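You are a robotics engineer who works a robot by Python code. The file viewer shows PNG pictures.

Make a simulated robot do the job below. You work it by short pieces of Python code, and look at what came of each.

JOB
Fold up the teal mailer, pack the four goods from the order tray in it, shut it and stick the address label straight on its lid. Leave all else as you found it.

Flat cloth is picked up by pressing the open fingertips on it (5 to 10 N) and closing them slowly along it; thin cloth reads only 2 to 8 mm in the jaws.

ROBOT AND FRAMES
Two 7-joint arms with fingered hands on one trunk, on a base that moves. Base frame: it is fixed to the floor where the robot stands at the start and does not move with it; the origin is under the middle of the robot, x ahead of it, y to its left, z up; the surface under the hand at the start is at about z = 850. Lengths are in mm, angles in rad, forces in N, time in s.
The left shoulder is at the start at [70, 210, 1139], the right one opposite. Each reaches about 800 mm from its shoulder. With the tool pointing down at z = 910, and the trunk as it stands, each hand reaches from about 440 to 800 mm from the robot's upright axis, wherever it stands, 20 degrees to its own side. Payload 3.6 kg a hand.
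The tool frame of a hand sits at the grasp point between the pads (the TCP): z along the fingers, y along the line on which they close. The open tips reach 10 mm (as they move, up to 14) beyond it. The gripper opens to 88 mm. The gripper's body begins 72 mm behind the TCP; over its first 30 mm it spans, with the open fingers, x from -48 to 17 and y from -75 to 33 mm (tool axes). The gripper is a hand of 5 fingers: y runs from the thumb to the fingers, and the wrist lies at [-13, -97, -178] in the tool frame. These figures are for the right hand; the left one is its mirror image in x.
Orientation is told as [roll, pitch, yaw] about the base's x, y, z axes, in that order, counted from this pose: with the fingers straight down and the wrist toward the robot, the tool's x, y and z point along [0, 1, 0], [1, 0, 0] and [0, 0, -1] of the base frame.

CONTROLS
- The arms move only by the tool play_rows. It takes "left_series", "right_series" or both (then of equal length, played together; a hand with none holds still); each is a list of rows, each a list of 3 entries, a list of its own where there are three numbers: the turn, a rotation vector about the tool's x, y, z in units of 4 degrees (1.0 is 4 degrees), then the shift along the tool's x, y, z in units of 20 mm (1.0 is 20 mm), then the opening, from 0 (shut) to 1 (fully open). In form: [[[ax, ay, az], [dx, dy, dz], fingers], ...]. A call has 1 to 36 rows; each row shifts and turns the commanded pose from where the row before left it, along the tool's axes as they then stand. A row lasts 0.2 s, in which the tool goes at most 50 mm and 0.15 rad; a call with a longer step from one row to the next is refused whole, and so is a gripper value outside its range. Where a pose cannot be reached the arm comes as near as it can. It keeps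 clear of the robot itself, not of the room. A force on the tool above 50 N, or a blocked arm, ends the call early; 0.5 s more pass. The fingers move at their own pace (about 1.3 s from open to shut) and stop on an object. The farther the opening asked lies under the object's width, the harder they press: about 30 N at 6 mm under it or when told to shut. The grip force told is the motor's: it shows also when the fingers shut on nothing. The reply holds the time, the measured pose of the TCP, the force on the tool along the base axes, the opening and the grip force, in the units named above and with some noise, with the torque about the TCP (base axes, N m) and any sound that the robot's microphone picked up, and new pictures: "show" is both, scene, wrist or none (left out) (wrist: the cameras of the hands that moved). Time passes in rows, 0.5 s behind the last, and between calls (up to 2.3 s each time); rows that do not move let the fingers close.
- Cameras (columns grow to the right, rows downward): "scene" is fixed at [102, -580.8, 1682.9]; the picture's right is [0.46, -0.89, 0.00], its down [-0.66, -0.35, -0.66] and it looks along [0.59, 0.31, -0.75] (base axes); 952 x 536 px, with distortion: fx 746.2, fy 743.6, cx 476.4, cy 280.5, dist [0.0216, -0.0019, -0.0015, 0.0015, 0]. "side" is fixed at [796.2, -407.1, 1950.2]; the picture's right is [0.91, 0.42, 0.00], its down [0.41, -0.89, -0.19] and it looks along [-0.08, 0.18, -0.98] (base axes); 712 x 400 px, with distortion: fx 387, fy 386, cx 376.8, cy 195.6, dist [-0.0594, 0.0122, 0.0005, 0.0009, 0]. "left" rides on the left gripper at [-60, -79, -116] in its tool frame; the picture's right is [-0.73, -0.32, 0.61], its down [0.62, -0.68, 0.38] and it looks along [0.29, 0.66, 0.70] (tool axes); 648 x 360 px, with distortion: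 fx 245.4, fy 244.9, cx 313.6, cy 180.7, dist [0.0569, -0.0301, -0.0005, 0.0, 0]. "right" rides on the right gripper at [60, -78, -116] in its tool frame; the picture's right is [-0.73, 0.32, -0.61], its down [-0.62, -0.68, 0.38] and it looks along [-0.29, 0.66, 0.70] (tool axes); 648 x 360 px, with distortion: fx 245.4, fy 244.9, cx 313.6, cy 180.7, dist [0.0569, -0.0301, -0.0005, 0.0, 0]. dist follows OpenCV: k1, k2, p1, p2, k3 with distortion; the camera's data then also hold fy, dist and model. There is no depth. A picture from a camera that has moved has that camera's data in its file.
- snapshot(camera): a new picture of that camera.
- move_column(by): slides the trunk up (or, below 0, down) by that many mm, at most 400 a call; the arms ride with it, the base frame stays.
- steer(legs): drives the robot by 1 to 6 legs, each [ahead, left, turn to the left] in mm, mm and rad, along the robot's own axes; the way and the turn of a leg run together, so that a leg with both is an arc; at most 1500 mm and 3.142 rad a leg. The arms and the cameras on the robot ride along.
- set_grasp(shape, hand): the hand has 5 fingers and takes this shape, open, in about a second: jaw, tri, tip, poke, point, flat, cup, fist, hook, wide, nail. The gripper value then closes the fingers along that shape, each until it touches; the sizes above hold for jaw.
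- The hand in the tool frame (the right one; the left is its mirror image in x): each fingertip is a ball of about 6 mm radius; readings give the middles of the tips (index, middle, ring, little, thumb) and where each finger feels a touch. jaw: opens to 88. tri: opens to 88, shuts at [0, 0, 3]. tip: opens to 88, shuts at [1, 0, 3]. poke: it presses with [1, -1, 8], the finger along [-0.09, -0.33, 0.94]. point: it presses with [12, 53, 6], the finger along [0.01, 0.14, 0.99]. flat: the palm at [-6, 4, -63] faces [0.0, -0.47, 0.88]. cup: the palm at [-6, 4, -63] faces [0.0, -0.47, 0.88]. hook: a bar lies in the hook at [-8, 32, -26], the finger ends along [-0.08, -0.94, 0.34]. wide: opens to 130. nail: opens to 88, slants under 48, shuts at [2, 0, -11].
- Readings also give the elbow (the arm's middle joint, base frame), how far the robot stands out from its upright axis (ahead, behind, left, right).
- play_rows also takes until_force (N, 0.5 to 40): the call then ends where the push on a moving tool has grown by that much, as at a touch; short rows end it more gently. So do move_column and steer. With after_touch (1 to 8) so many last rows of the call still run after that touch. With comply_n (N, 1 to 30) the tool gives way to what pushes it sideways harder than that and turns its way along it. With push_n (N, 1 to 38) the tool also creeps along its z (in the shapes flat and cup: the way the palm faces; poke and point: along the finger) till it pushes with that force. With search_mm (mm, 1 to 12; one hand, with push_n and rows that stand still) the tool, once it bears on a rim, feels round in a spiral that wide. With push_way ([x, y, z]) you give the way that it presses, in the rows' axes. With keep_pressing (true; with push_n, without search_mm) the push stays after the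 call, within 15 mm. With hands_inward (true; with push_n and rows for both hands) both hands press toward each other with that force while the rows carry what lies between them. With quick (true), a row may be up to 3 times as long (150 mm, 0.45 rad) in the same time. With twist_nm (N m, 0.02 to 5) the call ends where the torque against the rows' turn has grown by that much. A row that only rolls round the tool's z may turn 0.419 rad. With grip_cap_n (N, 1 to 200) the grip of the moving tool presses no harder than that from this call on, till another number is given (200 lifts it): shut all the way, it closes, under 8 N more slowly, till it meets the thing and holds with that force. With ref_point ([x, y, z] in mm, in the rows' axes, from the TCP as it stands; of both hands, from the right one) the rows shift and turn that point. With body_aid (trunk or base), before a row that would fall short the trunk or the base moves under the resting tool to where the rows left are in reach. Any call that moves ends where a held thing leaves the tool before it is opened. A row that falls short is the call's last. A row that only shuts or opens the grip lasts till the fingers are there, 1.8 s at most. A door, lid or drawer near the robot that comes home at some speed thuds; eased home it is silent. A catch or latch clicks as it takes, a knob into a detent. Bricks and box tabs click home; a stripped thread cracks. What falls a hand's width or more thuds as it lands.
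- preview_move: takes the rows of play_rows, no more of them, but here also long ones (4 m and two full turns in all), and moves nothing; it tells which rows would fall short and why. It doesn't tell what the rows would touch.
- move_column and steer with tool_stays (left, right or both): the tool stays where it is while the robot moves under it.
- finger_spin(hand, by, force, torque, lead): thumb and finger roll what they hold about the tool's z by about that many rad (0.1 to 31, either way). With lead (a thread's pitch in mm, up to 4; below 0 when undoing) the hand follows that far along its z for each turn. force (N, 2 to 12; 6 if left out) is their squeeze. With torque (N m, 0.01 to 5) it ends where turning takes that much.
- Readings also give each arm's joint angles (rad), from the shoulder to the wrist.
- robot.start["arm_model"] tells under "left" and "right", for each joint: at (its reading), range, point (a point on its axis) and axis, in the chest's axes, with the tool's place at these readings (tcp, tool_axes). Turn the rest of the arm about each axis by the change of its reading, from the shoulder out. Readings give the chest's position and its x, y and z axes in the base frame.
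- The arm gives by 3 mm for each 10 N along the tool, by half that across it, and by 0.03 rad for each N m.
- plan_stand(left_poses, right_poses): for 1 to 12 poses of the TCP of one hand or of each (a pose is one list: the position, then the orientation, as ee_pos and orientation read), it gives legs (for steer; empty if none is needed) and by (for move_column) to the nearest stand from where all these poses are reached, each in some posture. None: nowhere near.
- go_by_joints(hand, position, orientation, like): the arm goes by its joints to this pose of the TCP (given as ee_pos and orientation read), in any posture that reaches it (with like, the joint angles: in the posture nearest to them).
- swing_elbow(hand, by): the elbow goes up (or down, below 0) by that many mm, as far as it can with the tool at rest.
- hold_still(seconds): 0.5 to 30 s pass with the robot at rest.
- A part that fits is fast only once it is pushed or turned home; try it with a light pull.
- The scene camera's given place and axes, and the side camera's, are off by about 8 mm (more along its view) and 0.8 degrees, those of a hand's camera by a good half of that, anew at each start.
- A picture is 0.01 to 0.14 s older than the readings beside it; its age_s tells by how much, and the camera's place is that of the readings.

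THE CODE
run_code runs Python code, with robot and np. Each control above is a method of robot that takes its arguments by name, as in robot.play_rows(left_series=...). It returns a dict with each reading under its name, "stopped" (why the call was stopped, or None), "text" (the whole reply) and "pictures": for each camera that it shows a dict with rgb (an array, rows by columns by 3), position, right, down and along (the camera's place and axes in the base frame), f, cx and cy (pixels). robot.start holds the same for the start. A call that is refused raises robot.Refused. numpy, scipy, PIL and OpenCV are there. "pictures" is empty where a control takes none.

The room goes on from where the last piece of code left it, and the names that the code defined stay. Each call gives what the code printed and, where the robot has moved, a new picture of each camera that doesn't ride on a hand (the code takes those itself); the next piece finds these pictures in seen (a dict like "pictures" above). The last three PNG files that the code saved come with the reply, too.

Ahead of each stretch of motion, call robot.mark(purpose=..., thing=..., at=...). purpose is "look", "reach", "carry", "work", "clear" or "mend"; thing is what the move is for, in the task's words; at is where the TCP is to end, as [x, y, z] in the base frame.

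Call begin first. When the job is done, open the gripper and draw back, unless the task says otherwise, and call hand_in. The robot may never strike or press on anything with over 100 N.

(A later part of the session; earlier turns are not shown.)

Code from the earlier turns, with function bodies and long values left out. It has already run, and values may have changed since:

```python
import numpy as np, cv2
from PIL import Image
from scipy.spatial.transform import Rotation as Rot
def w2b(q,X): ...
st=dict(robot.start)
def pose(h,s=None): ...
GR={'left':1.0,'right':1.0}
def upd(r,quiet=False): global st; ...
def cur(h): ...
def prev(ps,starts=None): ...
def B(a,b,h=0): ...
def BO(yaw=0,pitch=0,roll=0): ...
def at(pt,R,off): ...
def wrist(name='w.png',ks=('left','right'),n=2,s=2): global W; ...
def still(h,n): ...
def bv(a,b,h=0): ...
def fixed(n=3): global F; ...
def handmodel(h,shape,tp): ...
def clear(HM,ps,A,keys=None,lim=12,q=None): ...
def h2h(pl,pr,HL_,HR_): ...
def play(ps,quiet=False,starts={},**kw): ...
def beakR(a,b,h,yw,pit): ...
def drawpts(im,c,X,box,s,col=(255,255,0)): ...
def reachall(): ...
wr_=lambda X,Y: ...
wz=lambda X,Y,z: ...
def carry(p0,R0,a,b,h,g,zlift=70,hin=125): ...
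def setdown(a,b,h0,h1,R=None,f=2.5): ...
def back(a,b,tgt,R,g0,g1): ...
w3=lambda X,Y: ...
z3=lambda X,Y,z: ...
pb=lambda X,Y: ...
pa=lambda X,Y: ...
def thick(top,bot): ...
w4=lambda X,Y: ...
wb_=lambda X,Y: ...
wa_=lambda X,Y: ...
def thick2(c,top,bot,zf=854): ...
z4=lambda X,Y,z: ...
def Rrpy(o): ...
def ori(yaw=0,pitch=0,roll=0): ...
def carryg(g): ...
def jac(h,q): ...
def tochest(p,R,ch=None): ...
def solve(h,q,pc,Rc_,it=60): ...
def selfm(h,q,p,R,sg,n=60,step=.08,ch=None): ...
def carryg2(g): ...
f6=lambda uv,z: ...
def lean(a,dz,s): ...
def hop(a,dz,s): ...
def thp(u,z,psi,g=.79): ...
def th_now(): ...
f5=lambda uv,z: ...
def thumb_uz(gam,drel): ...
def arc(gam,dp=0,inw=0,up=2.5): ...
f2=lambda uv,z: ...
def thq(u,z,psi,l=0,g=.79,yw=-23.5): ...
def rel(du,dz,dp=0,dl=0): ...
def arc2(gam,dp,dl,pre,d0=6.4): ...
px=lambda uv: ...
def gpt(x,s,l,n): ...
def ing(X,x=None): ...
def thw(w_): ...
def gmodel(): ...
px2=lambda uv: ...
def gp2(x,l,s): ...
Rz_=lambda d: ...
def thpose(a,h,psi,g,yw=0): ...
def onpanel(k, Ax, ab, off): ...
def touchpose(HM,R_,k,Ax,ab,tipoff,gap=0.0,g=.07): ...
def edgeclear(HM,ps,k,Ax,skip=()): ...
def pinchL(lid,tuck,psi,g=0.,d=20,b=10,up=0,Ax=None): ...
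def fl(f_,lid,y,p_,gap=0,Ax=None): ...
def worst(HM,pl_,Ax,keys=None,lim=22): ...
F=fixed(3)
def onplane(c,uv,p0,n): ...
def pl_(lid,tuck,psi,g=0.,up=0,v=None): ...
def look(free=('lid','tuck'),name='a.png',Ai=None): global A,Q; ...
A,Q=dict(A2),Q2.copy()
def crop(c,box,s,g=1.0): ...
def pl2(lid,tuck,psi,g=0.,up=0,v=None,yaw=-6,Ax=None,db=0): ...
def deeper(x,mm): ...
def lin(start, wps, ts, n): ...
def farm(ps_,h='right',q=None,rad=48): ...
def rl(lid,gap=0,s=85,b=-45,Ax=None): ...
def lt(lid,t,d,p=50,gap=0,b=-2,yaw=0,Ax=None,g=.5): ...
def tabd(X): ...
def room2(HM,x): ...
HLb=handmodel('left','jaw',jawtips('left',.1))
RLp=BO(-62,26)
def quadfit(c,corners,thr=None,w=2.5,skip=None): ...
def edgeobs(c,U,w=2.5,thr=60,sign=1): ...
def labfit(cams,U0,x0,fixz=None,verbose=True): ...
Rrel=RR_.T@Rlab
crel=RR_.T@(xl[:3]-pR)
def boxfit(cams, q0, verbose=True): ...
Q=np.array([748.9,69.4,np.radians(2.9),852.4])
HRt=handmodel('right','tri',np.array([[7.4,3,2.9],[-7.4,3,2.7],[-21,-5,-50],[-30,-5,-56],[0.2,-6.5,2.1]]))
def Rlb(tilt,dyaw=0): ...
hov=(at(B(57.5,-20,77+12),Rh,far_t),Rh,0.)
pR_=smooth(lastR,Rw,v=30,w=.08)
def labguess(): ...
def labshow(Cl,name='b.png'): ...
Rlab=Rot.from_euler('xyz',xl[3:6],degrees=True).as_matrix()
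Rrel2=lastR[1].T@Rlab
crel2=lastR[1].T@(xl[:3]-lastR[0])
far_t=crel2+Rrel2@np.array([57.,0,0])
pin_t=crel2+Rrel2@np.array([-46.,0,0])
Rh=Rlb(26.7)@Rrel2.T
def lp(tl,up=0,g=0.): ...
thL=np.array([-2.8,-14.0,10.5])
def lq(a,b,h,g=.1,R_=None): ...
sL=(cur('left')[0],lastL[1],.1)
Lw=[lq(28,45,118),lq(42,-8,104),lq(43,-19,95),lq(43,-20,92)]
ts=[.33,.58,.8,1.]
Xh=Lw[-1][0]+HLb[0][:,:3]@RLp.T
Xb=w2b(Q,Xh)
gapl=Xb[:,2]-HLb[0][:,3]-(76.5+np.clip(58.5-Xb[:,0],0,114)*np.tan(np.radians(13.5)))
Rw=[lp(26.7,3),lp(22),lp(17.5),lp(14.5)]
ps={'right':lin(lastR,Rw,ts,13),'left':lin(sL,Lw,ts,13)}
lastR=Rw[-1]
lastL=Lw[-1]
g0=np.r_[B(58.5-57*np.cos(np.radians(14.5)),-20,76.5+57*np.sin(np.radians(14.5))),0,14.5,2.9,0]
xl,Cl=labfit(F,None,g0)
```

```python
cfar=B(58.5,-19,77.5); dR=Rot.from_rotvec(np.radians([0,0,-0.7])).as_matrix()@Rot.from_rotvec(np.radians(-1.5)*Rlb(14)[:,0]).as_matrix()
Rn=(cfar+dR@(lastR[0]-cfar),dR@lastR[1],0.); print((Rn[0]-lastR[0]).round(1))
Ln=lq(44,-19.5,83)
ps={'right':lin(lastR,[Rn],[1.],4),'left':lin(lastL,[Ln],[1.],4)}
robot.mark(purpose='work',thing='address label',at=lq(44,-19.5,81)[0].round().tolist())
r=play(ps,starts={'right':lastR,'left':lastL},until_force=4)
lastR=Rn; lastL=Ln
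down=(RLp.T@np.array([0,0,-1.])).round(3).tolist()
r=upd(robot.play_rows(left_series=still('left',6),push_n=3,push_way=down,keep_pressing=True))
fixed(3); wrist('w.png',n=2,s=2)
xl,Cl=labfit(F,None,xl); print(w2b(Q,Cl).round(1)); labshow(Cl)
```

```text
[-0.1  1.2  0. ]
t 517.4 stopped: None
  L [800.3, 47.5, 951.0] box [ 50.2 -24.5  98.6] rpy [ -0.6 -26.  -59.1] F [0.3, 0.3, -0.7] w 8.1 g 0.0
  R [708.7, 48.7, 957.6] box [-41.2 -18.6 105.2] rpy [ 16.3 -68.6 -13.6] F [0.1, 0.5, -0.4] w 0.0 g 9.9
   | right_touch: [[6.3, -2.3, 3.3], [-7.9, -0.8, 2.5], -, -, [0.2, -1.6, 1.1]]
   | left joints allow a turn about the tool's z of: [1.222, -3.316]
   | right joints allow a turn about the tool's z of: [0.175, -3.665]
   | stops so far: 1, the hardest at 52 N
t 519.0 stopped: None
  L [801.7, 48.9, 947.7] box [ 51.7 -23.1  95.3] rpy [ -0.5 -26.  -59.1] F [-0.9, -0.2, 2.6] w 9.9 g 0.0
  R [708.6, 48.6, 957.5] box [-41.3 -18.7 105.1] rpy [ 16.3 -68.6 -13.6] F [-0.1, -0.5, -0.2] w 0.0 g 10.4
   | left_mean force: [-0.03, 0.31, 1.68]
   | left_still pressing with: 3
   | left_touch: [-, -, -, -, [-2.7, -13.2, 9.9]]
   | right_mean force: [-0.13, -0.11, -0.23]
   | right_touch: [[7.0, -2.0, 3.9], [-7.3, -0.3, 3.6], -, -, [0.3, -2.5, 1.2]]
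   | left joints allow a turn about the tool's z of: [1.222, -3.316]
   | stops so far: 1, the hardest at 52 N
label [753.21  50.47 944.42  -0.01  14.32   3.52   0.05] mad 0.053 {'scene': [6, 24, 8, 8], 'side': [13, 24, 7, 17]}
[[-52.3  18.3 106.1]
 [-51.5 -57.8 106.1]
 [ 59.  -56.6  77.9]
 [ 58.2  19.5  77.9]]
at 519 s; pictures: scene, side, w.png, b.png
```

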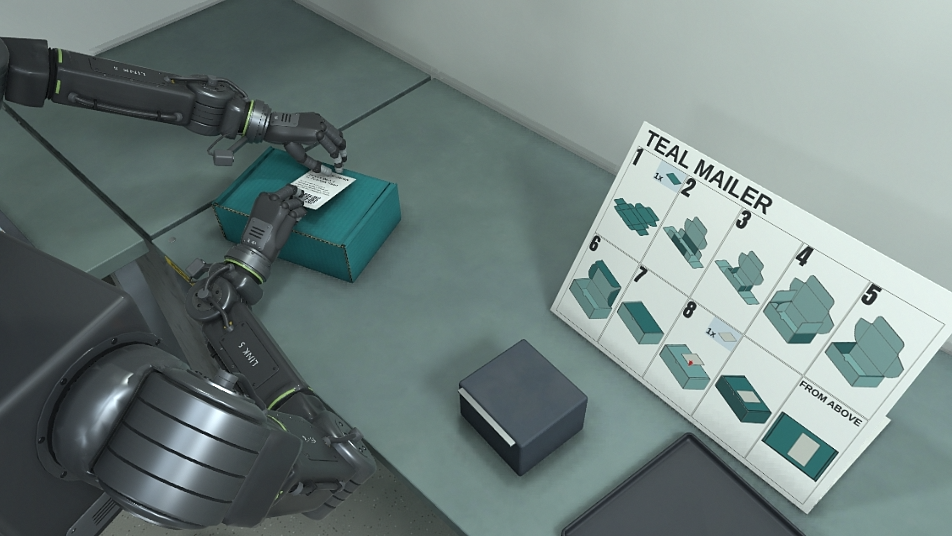

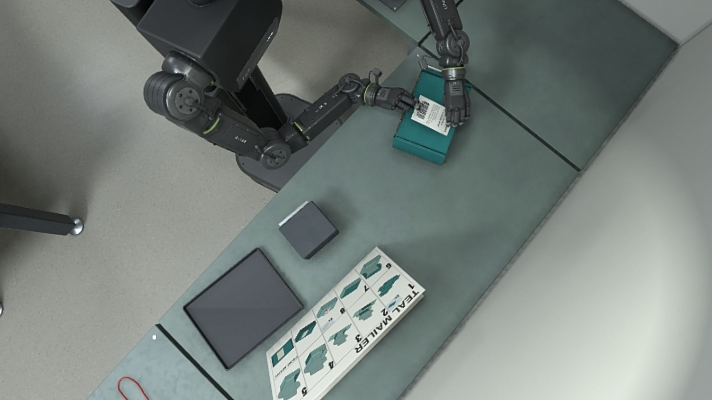

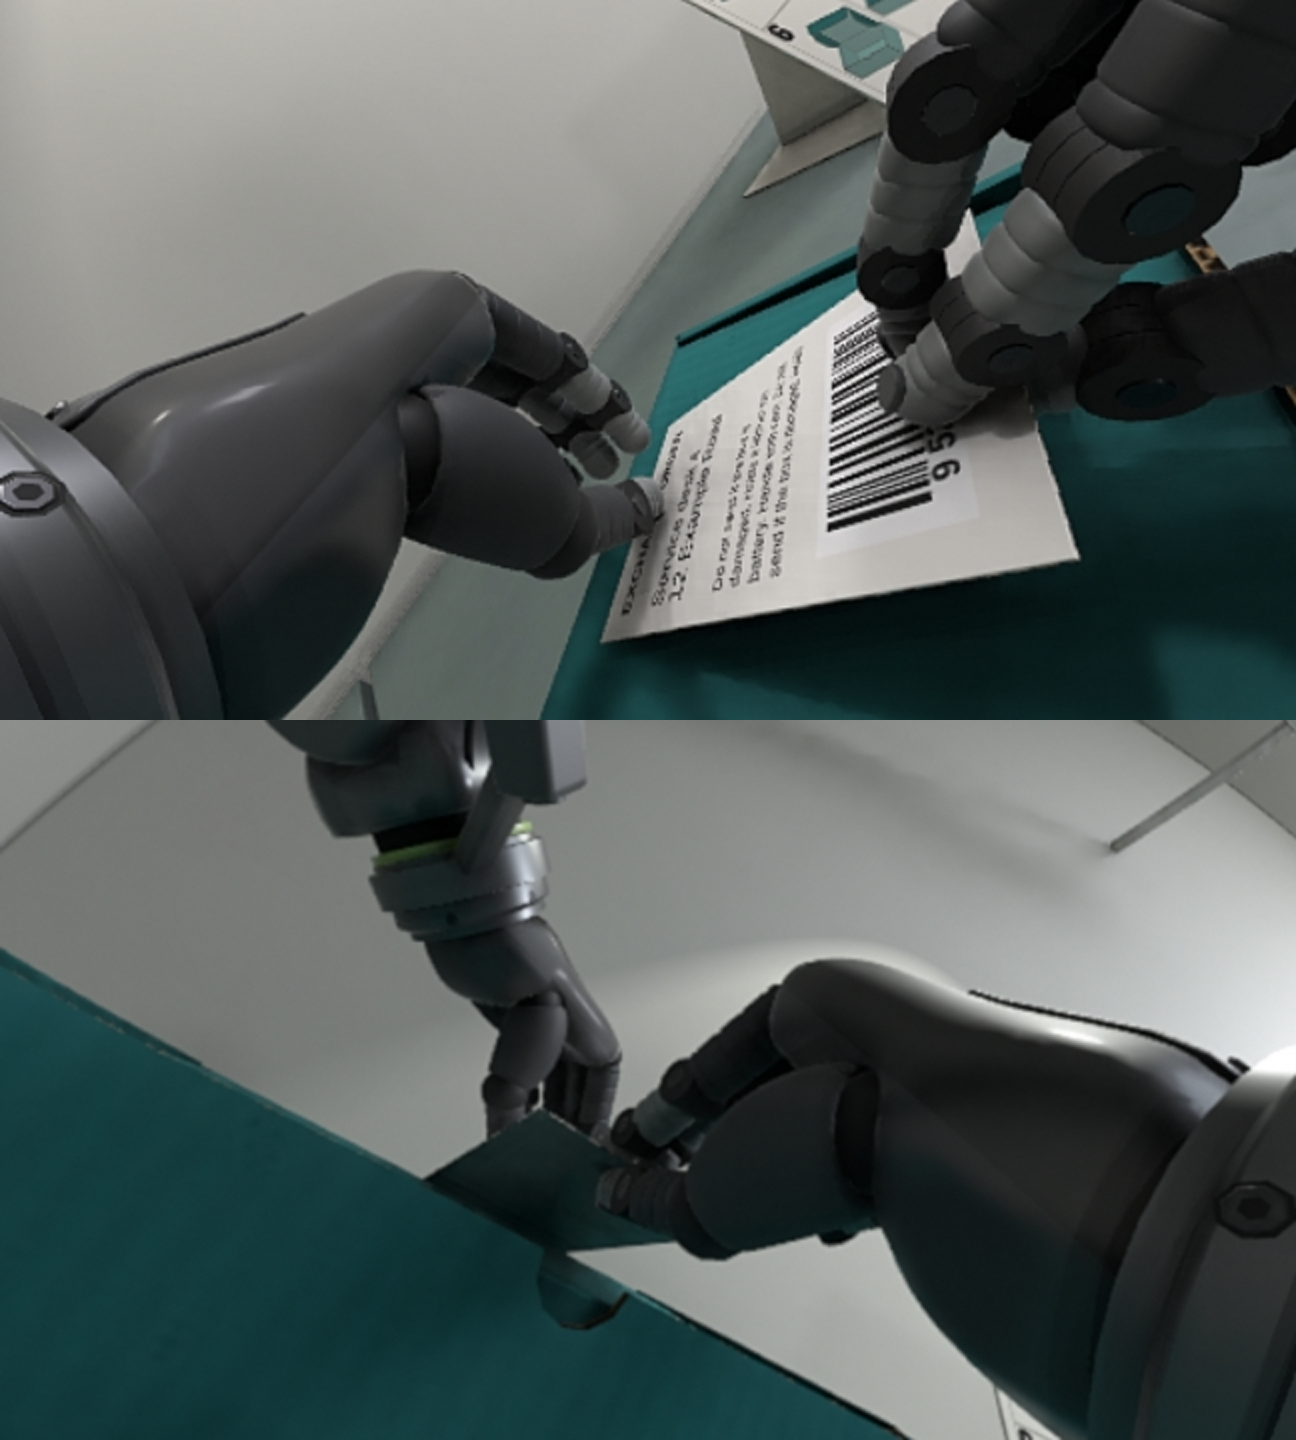

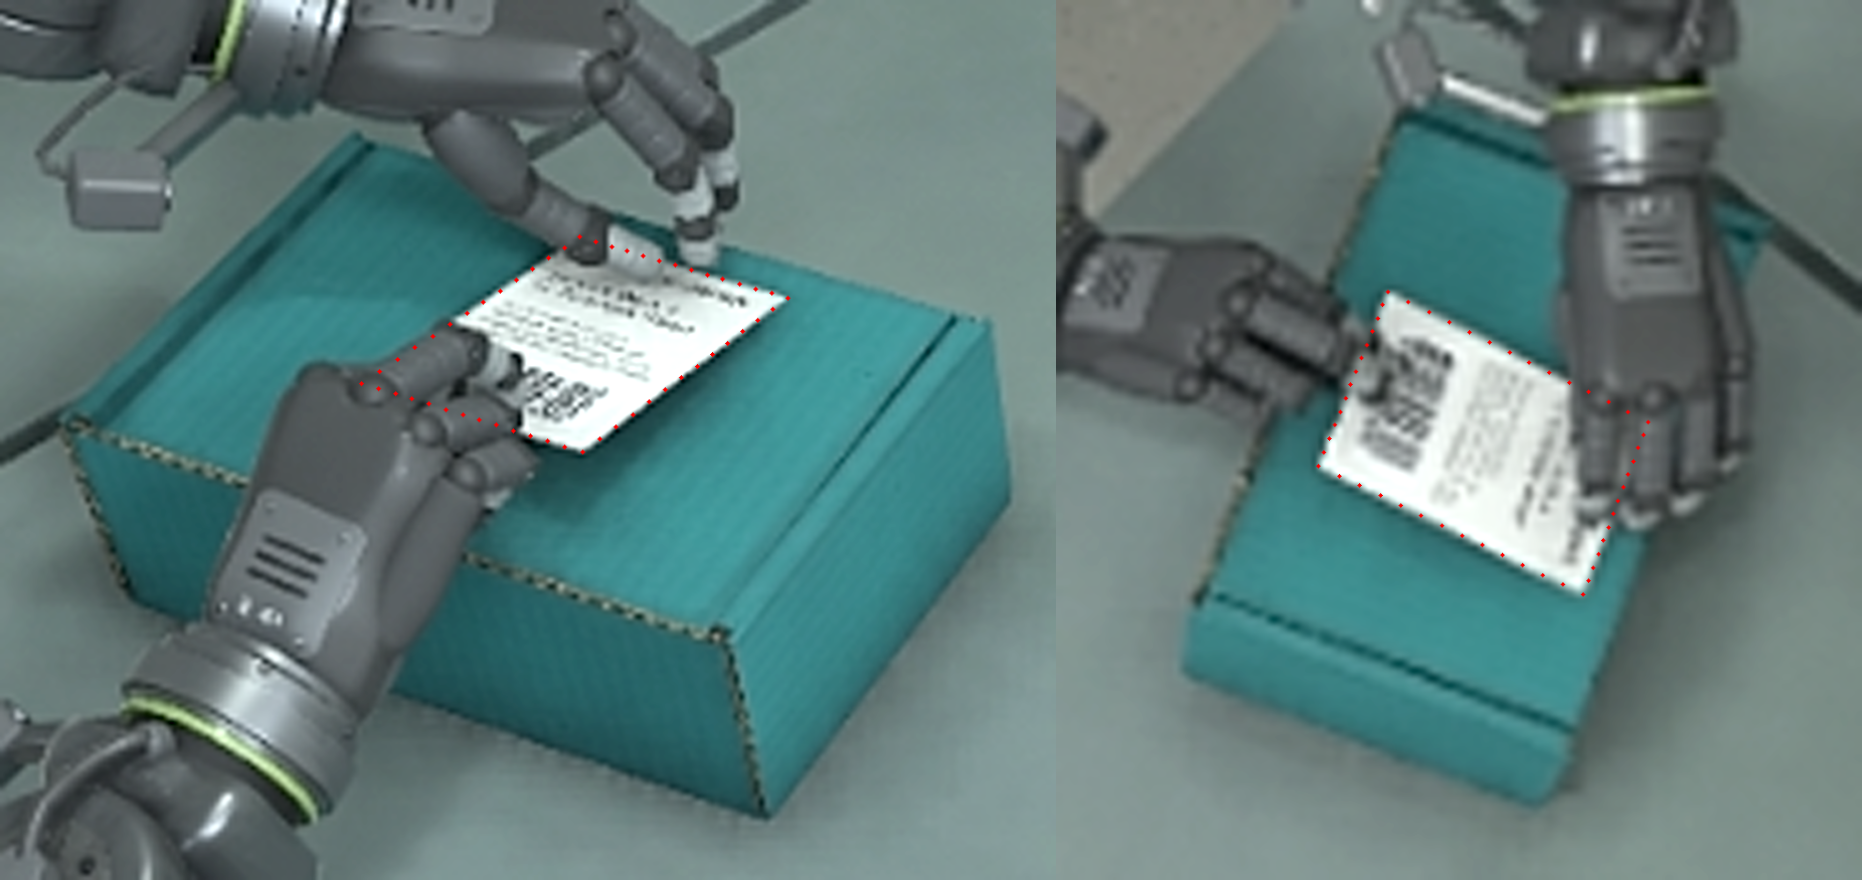

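```python
p0=lastR[0]; Rh=lastR[1]
Rw=[(p0+bv(0,0,1.5),Rh,.13),(p0+bv(-8,0,2.5),Rh,.13),(p0+bv(-32,0,3),Rh,.15),(p0+bv(-62,-10,14),Rh,.3),(B(-165,-105,135),BO(8,66),.5)]
ps_=[(p0+bv(0,0,.7),Rh,.13),(p0+bv(0,0,1.5),Rh,.13),(p0+bv(-1.5,0,2),Rh,.13)]
ps_+=lin(ps_[-1],Rw[1:],[.15,.42,.62,1.],15)
def trim(g): return handmodel('right','tri',np.array([[7.4,3+46*g,2.9],[-7.4,3+46*g,2.7],[-21,-5,-50],[-30,-5,-56],[0.2,-6.5-43*g,2.1]]))
for x in ps_[::2]: print(w2b(Q,x[0]).round(0),round(x[2],2),clear(trim(x[2]),x,A,lim=14),room2(trim(x[2]),x)['table'])
print(farm(ps_[::4])[0], h2h(lq(-48,-20,74),ps_[-1],HLb,trim(.5)))
r=prev({'right':ps_},{'right':lastR})
robot.mark(purpose='clear',thing='address label',at=Rw[-1][0].round().tolist())
r=play({'right':ps_},starts={'right':lastR})
lastR=ps_[-1]
fixed(3); wrist('w.png',n=2,s=2)
xl,Cl=labfit(F,None,np.r_[B(1.5,-19,76.3),0,-1.5,3.4,0]); print(w2b(Q,Cl).round(1)); labshow(Cl)
```

```text
[-40. -19. 105.] 0.13 {'front': ('thumb', 3.4), 'lid': ('thumb', 8.2), 'tuck': ('thumb', 8.2)} ('wrist', 20)
[-41. -19. 106.] 0.13 {'front': ('thumb', 4.9), 'lid': ('thumb', 9.7), 'tuck': ('thumb', 9.7)} ('wrist', 22)
[-45. -19. 106.] 0.13 {'front': ('thumb', 5.6), 'lid': ('thumb', 10.3), 'tuck': ('thumb', 10.3)} ('wrist', 23)
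[-53. -19. 107.] 0.13 {'front': ('thumb', 6.7), 'lid': ('thumb', 11.4), 'tuck': ('thumb', 11.4)} ('wrist', 26)
[-67. -19. 107.] 0.14 {'front': ('thumb', 9.7)} ('wrist', 32)
[-89. -23. 113.] 0.23 {} ('wrist', 48)
[-114.  -37.  122.] 0.35 {} ('wrist', 68)
[-138.  -63.  129.] 0.43 {} ('wrist', 83)
[-158.  -93.  133.] 0.48 {} ('wrist', 93)
[([362.0, -219.0, 927.0], 159, 127, 0.35, 0), ([353.0, -217.0, 923.0], 168, 137, 0.34, 0), ([333.0, -219.0, 915.0], 185, 153, 0.35, 0), ([292.0, -247.0, 903.0], 207, 175, 0.43, 0), ([252.0, -323.0, 906.0], 201, 168, 0.38, 0)] 110
preview: every row is in reach
right fingertips at the last pose, as now bent (base frame): [[590.0, -35.0, 990.0], [593.0, -50.0, 990.0], [541.0, -73.0, 1008.0], [539.0, -84.0, 1008.0], [587.0, -43.0, 983.0]]
t 524.1 stopped: None
  L [800.9, 47.4, 943.7] box [ 50.8 -24.6  91.3] rpy [ -0.5 -26.  -59.1] F [-0.5, -0.3, 2.6] w 10.0 g 0.1
  R [587.4, -43.2, 989.6] box [-167.  -104.3  137.2] rpy [  0.6 -66.1  10. ] F [0.7, -0.1, -0.3] w 43.0 g 0.0
   | left_still pressing with: 3
   | left_touch: [-, -, -, -, [-3.1, -12.3, 9.6]]
   | right joints allow a turn about the tool's z of: [1.222, -4.014]
   | stops so far: 1, the hardest at 52 N
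label [753.    51.69 928.57  -0.01  -1.59   2.63  -0.01] mad 0.050 {'scene': [24, 24, 7, 17], 'side': [24, 24, 7, 17]}
[[-53.6  20.4  74.6]
 [-54.  -55.6  74.6]
 [ 60.  -56.2  77.8]
 [ 60.3  19.8  77.7]]
at 524 s; pictures: scene, side, w.png, b.png
```

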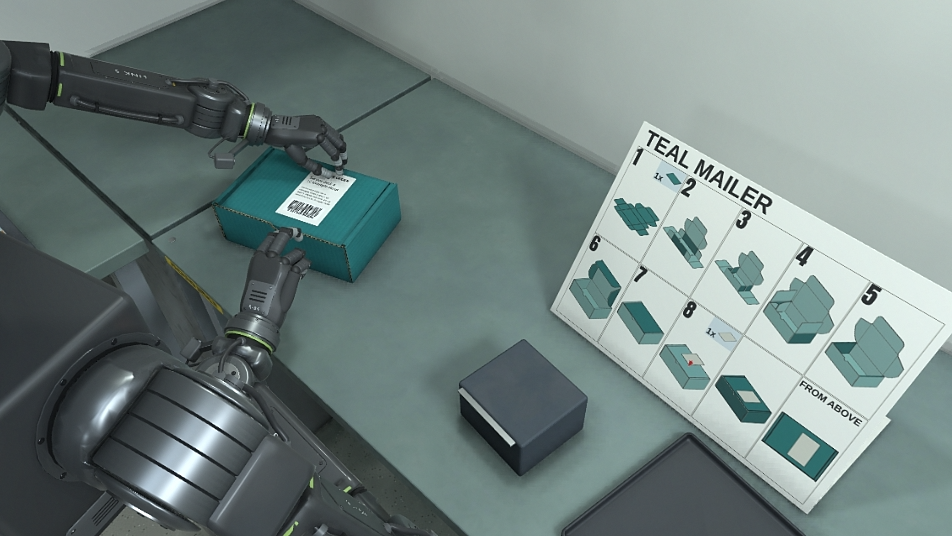

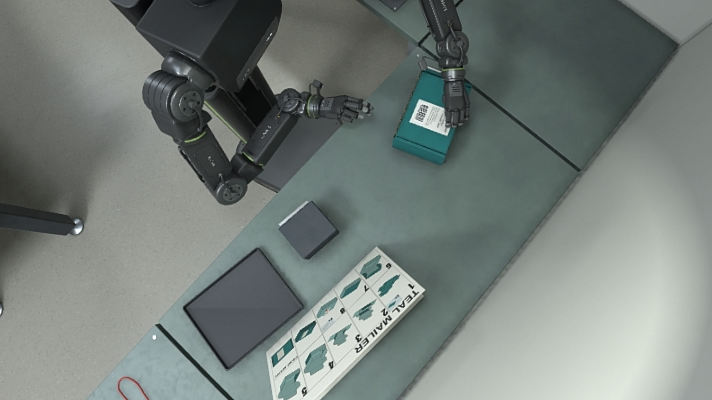

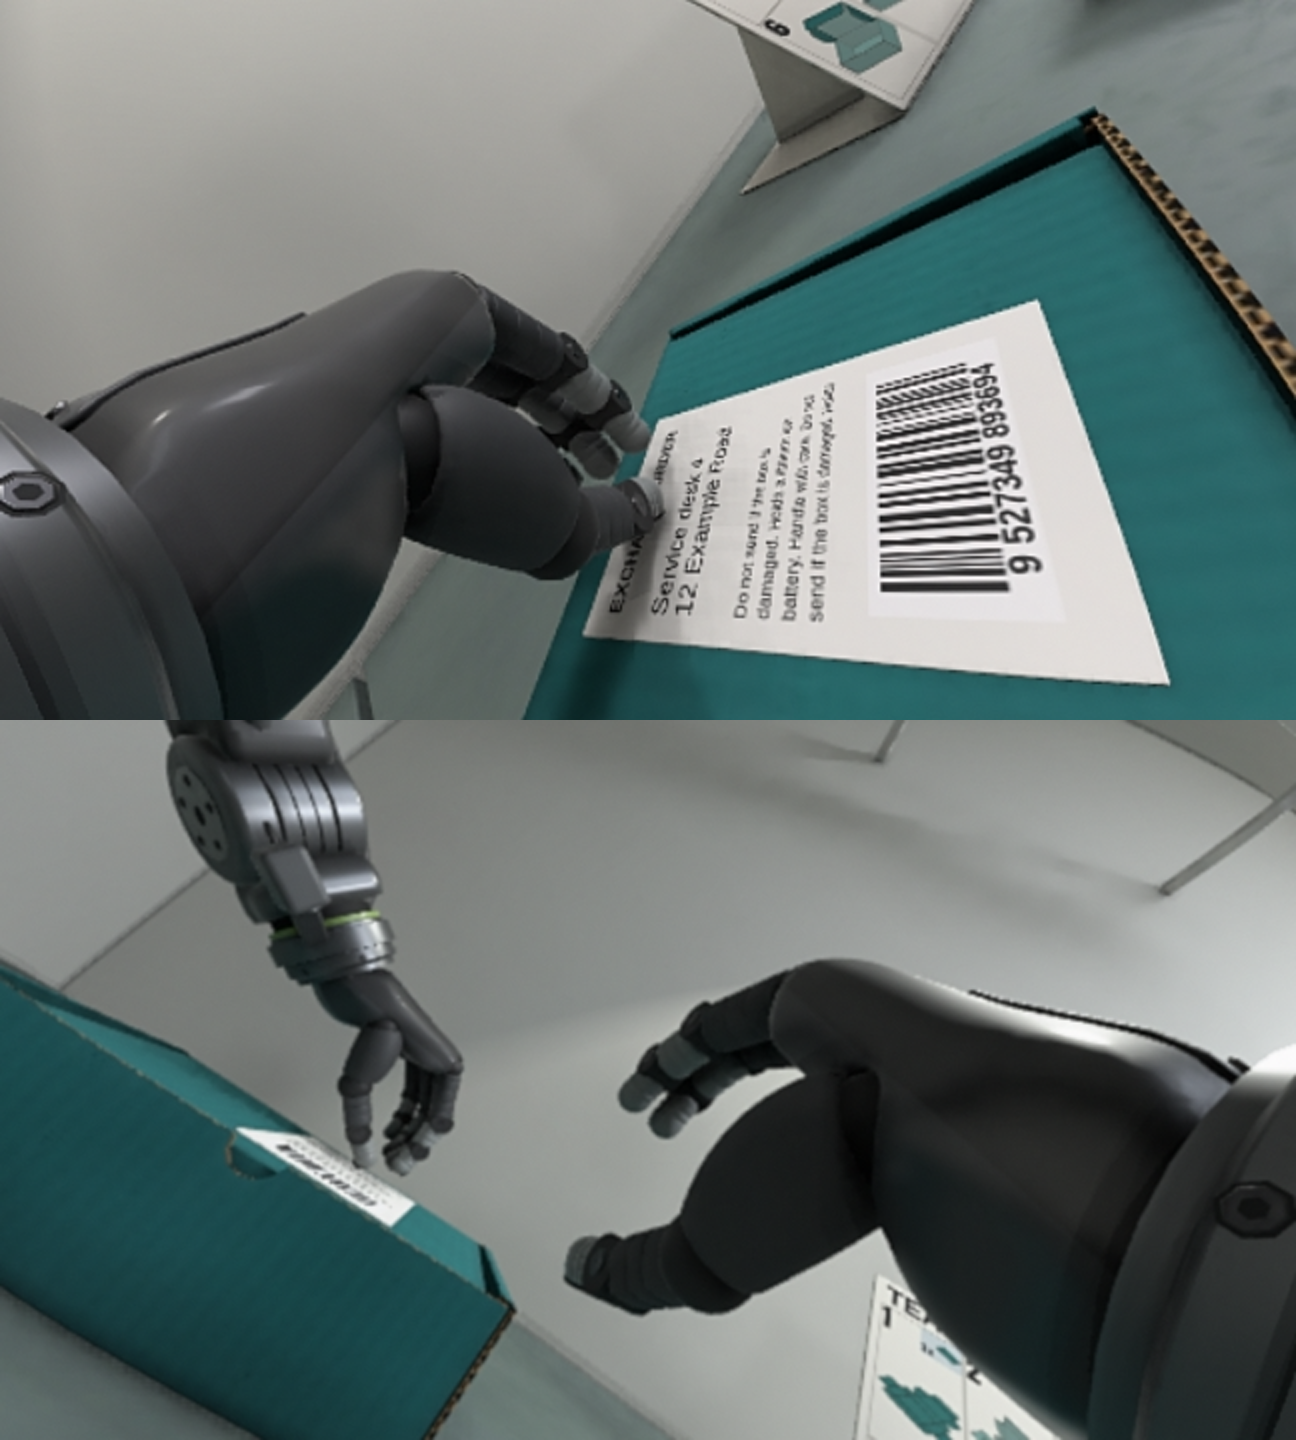

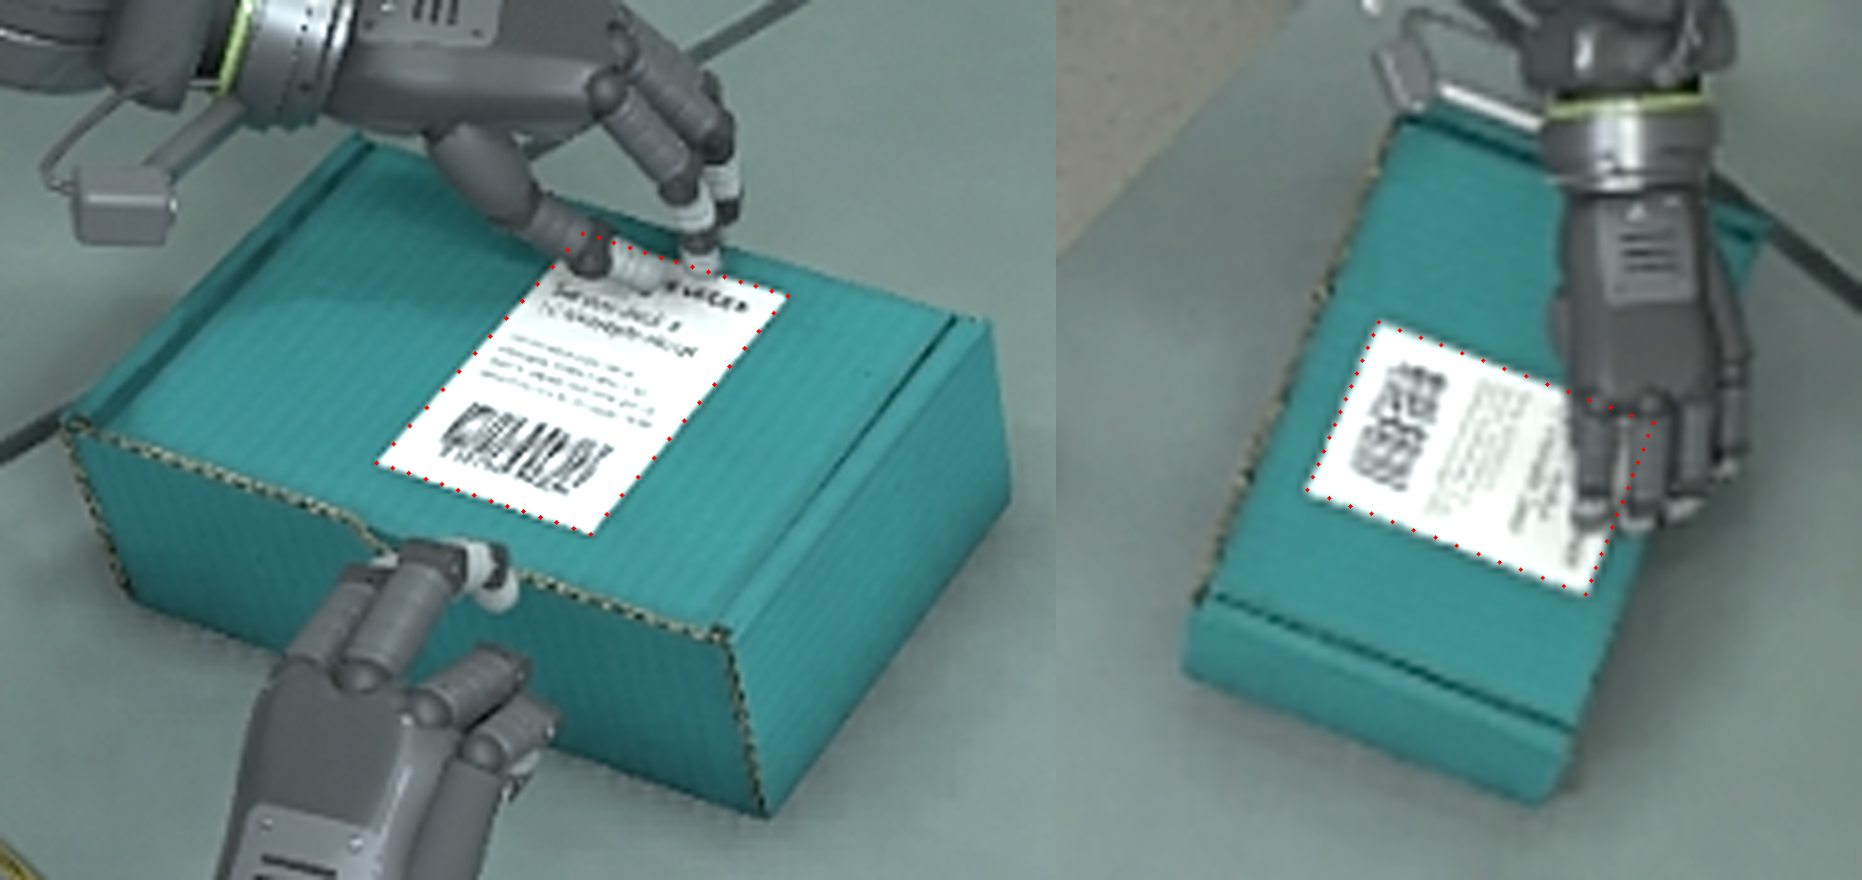

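```python
def wrows(pts_ab,start_ab,step):
    # rows along a path on the lid, in the left tool's axes; lid slopes 1.6 degrees
    P_=np.vstack([start_ab,pts_ab]).astype(float); s_=np.r_[0,np.cumsum(np.linalg.norm(np.diff(P_,axis=0),axis=1))]
    n=int(np.ceil(s_[-1]/step)); u=np.linspace(0,s_[-1],n+1)
    sm=lambda u_:np.c_[np.interp(u_,s_,P_[:,0]),np.interp(u_,s_,P_[:,1])]
    wd=np.minimum(np.minimum(u,s_[-1]-u),step*.9)
    X=np.mean([sm(u+k*wd) for k in np.linspace(-1,1,7)],0)
    Wd=np.array([B(a,b,76.2+a*.028) for a,b in X])
    return [[[0,0,0],(RLp.T@d/20).round(4).tolist(),GR['left']] for d in np.diff(Wd,axis=0)],X
robot.mark(purpose='work',thing='address label',at=lq(-41,-18,75)[0].round().tolist())
rows,_=wrows([(34,-18.5)],(44,-18.5),3.4)
r=upd(robot.play_rows(left_series=still('left',7)+rows,push_n=10,push_way=down,keep_pressing=True))
x_old=xl.copy(); fixed(3)
xl,Cl=labfit(F,None,xl); print((xl-x_old).round(2)); labshow(Cl); boxfit({'scene':F['scene']},Q)
```

```text
t 526.7 stopped: None
  L [793.6, 45.3, 942.4] box [ 43.4 -26.3  90. ] rpy [ -0.2 -26.1 -59. ] F [4.0, 0.9, 10.6] w 9.4 g 0.1
  R [587.5, -43.4, 990.1] box [-166.9 -104.5  137.7] rpy [  0.6 -66.1  10. ] F [-0.6, -0.2, -0.4] w 43.0 g 0.1
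   | left_still pressing with: 10
   | left_touch: [-, -, -, -, [-1.2, -11.5, 10.2]]
   | left joints allow a turn about the tool's z of: [1.222, -3.491]
   | stops so far: 1, the hardest at 52 N
label [753.02  51.76 928.43  -0.05  -1.49   2.63   0.01] mad 0.049 {'scene': [24, 24, 7, 15], 'side': [24, 24, 7, 14]}
[ 0.02  0.07 -0.13 -0.04  0.11  0.    0.02]
['scene'] [750.13  70.71   2.24  76.64 119.24  74.34] mad 0.17 [('scene', 2, 1, 26), ('scene', 1, 0, 13), ('scene', 0, 4, 25), ('scene', 4, 7, 26), ('scene', 7, 6, 17), ('scene', 6, 2, 26)]
at 527 s; pictures: scene, side, b.png
```

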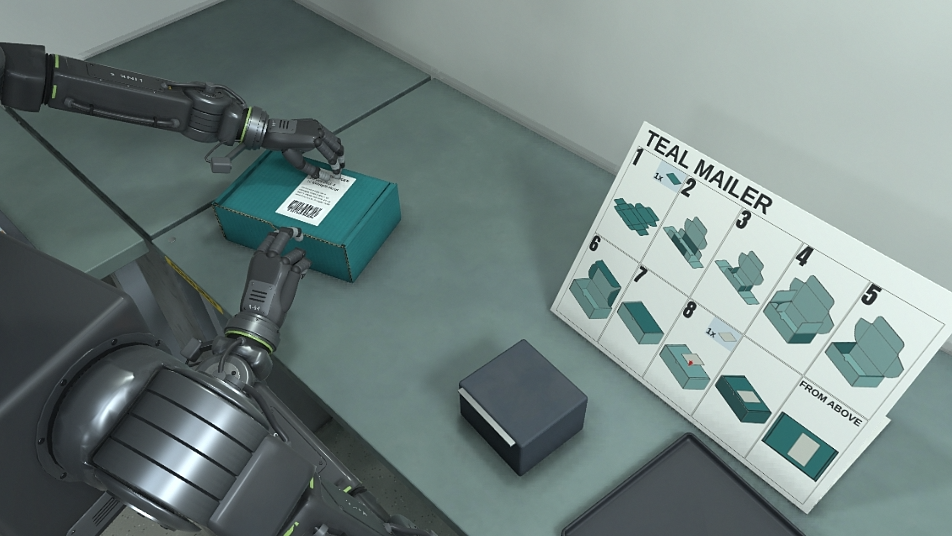

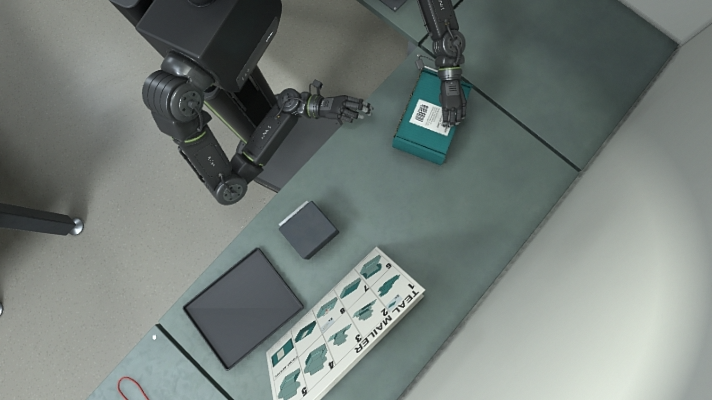

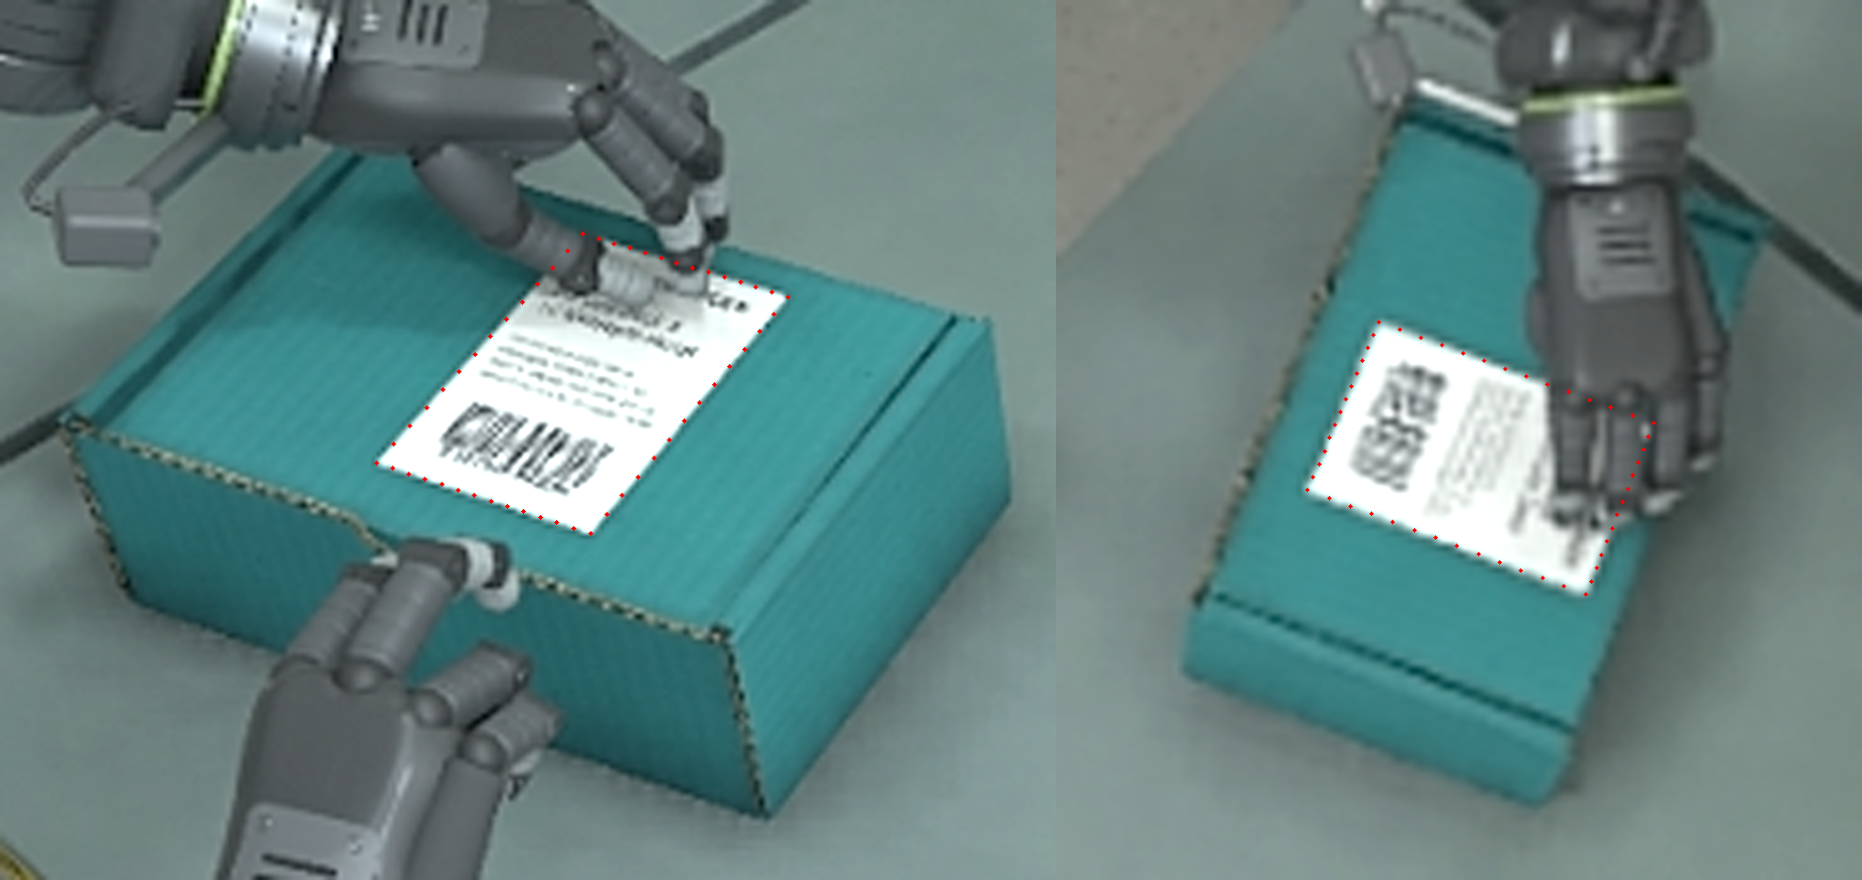

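```python
rows,Xp=wrows([(-43,-18),(-43,-44),(49,-44),(49,8),(-42,8)],(35,-19),10.5); print(len(rows),Xp.min(0).round(0),Xp.max(0).round(0))
robot.mark(purpose='work',thing='address label',at=lq(-42,8,75)[0].round().tolist())
r=upd(robot.play_rows(left_series=rows+still('left',2),push_n=9,push_way=down))
x_old=xl.copy(); fixed(3); wrist('w.png',n=2,s=2)
xl,Cl=labfit(F,None,xl); print((xl-x_old).round(2)); labshow(Cl); boxfit({'scene':F['scene']},Q)
```

```text
33 [-43. -44.] [49.  8.]
t 534.4 stopped: None
  L [713.2, 69.3, 942.8] box [-35.7   1.7  90.4] rpy [ -0.5 -26.  -59. ] F [-0.2, 1.1, 9.8] w 9.5 g 0.0
  R [588.3, -42.2, 990.5] box [-166.  -103.3  138.1] rpy [  0.6 -66.1  10. ] F [0.0, 0.2, 0.3] w 43.0 g 0.1
   | left_mean force: [1.94, 0.76, 9.31]
   | left_touch: [-, -, -, -, [-3.6, -15.7, 9.7]]
   | right_mean force: [-0.01, -0.21, -0.15]
   | left joints allow a turn about the tool's z of: [5.061, -2.793]
   | stops so far: 1, the hardest at 52 N
label [752.99  51.73 928.46  -0.26  -1.95   2.76   0.  ] mad 0.051 {'scene': [17, 24, 24, 8], 'side': [20, 24, 24, 11]}
[-0.02 -0.03  0.03 -0.21 -0.47  0.13 -0.01]
['scene'] [749.95  70.17   2.6   76.98 118.58  73.6 ] mad 0.16 [('scene', 2, 1, 26), ('scene', 1, 0, 13), ('scene', 0, 4, 26), ('scene', 4, 7, 8), ('scene', 7, 6, 26), ('scene', 6, 2, 26)]
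at 534 s; pictures: scene, side, w.png, b.png
```

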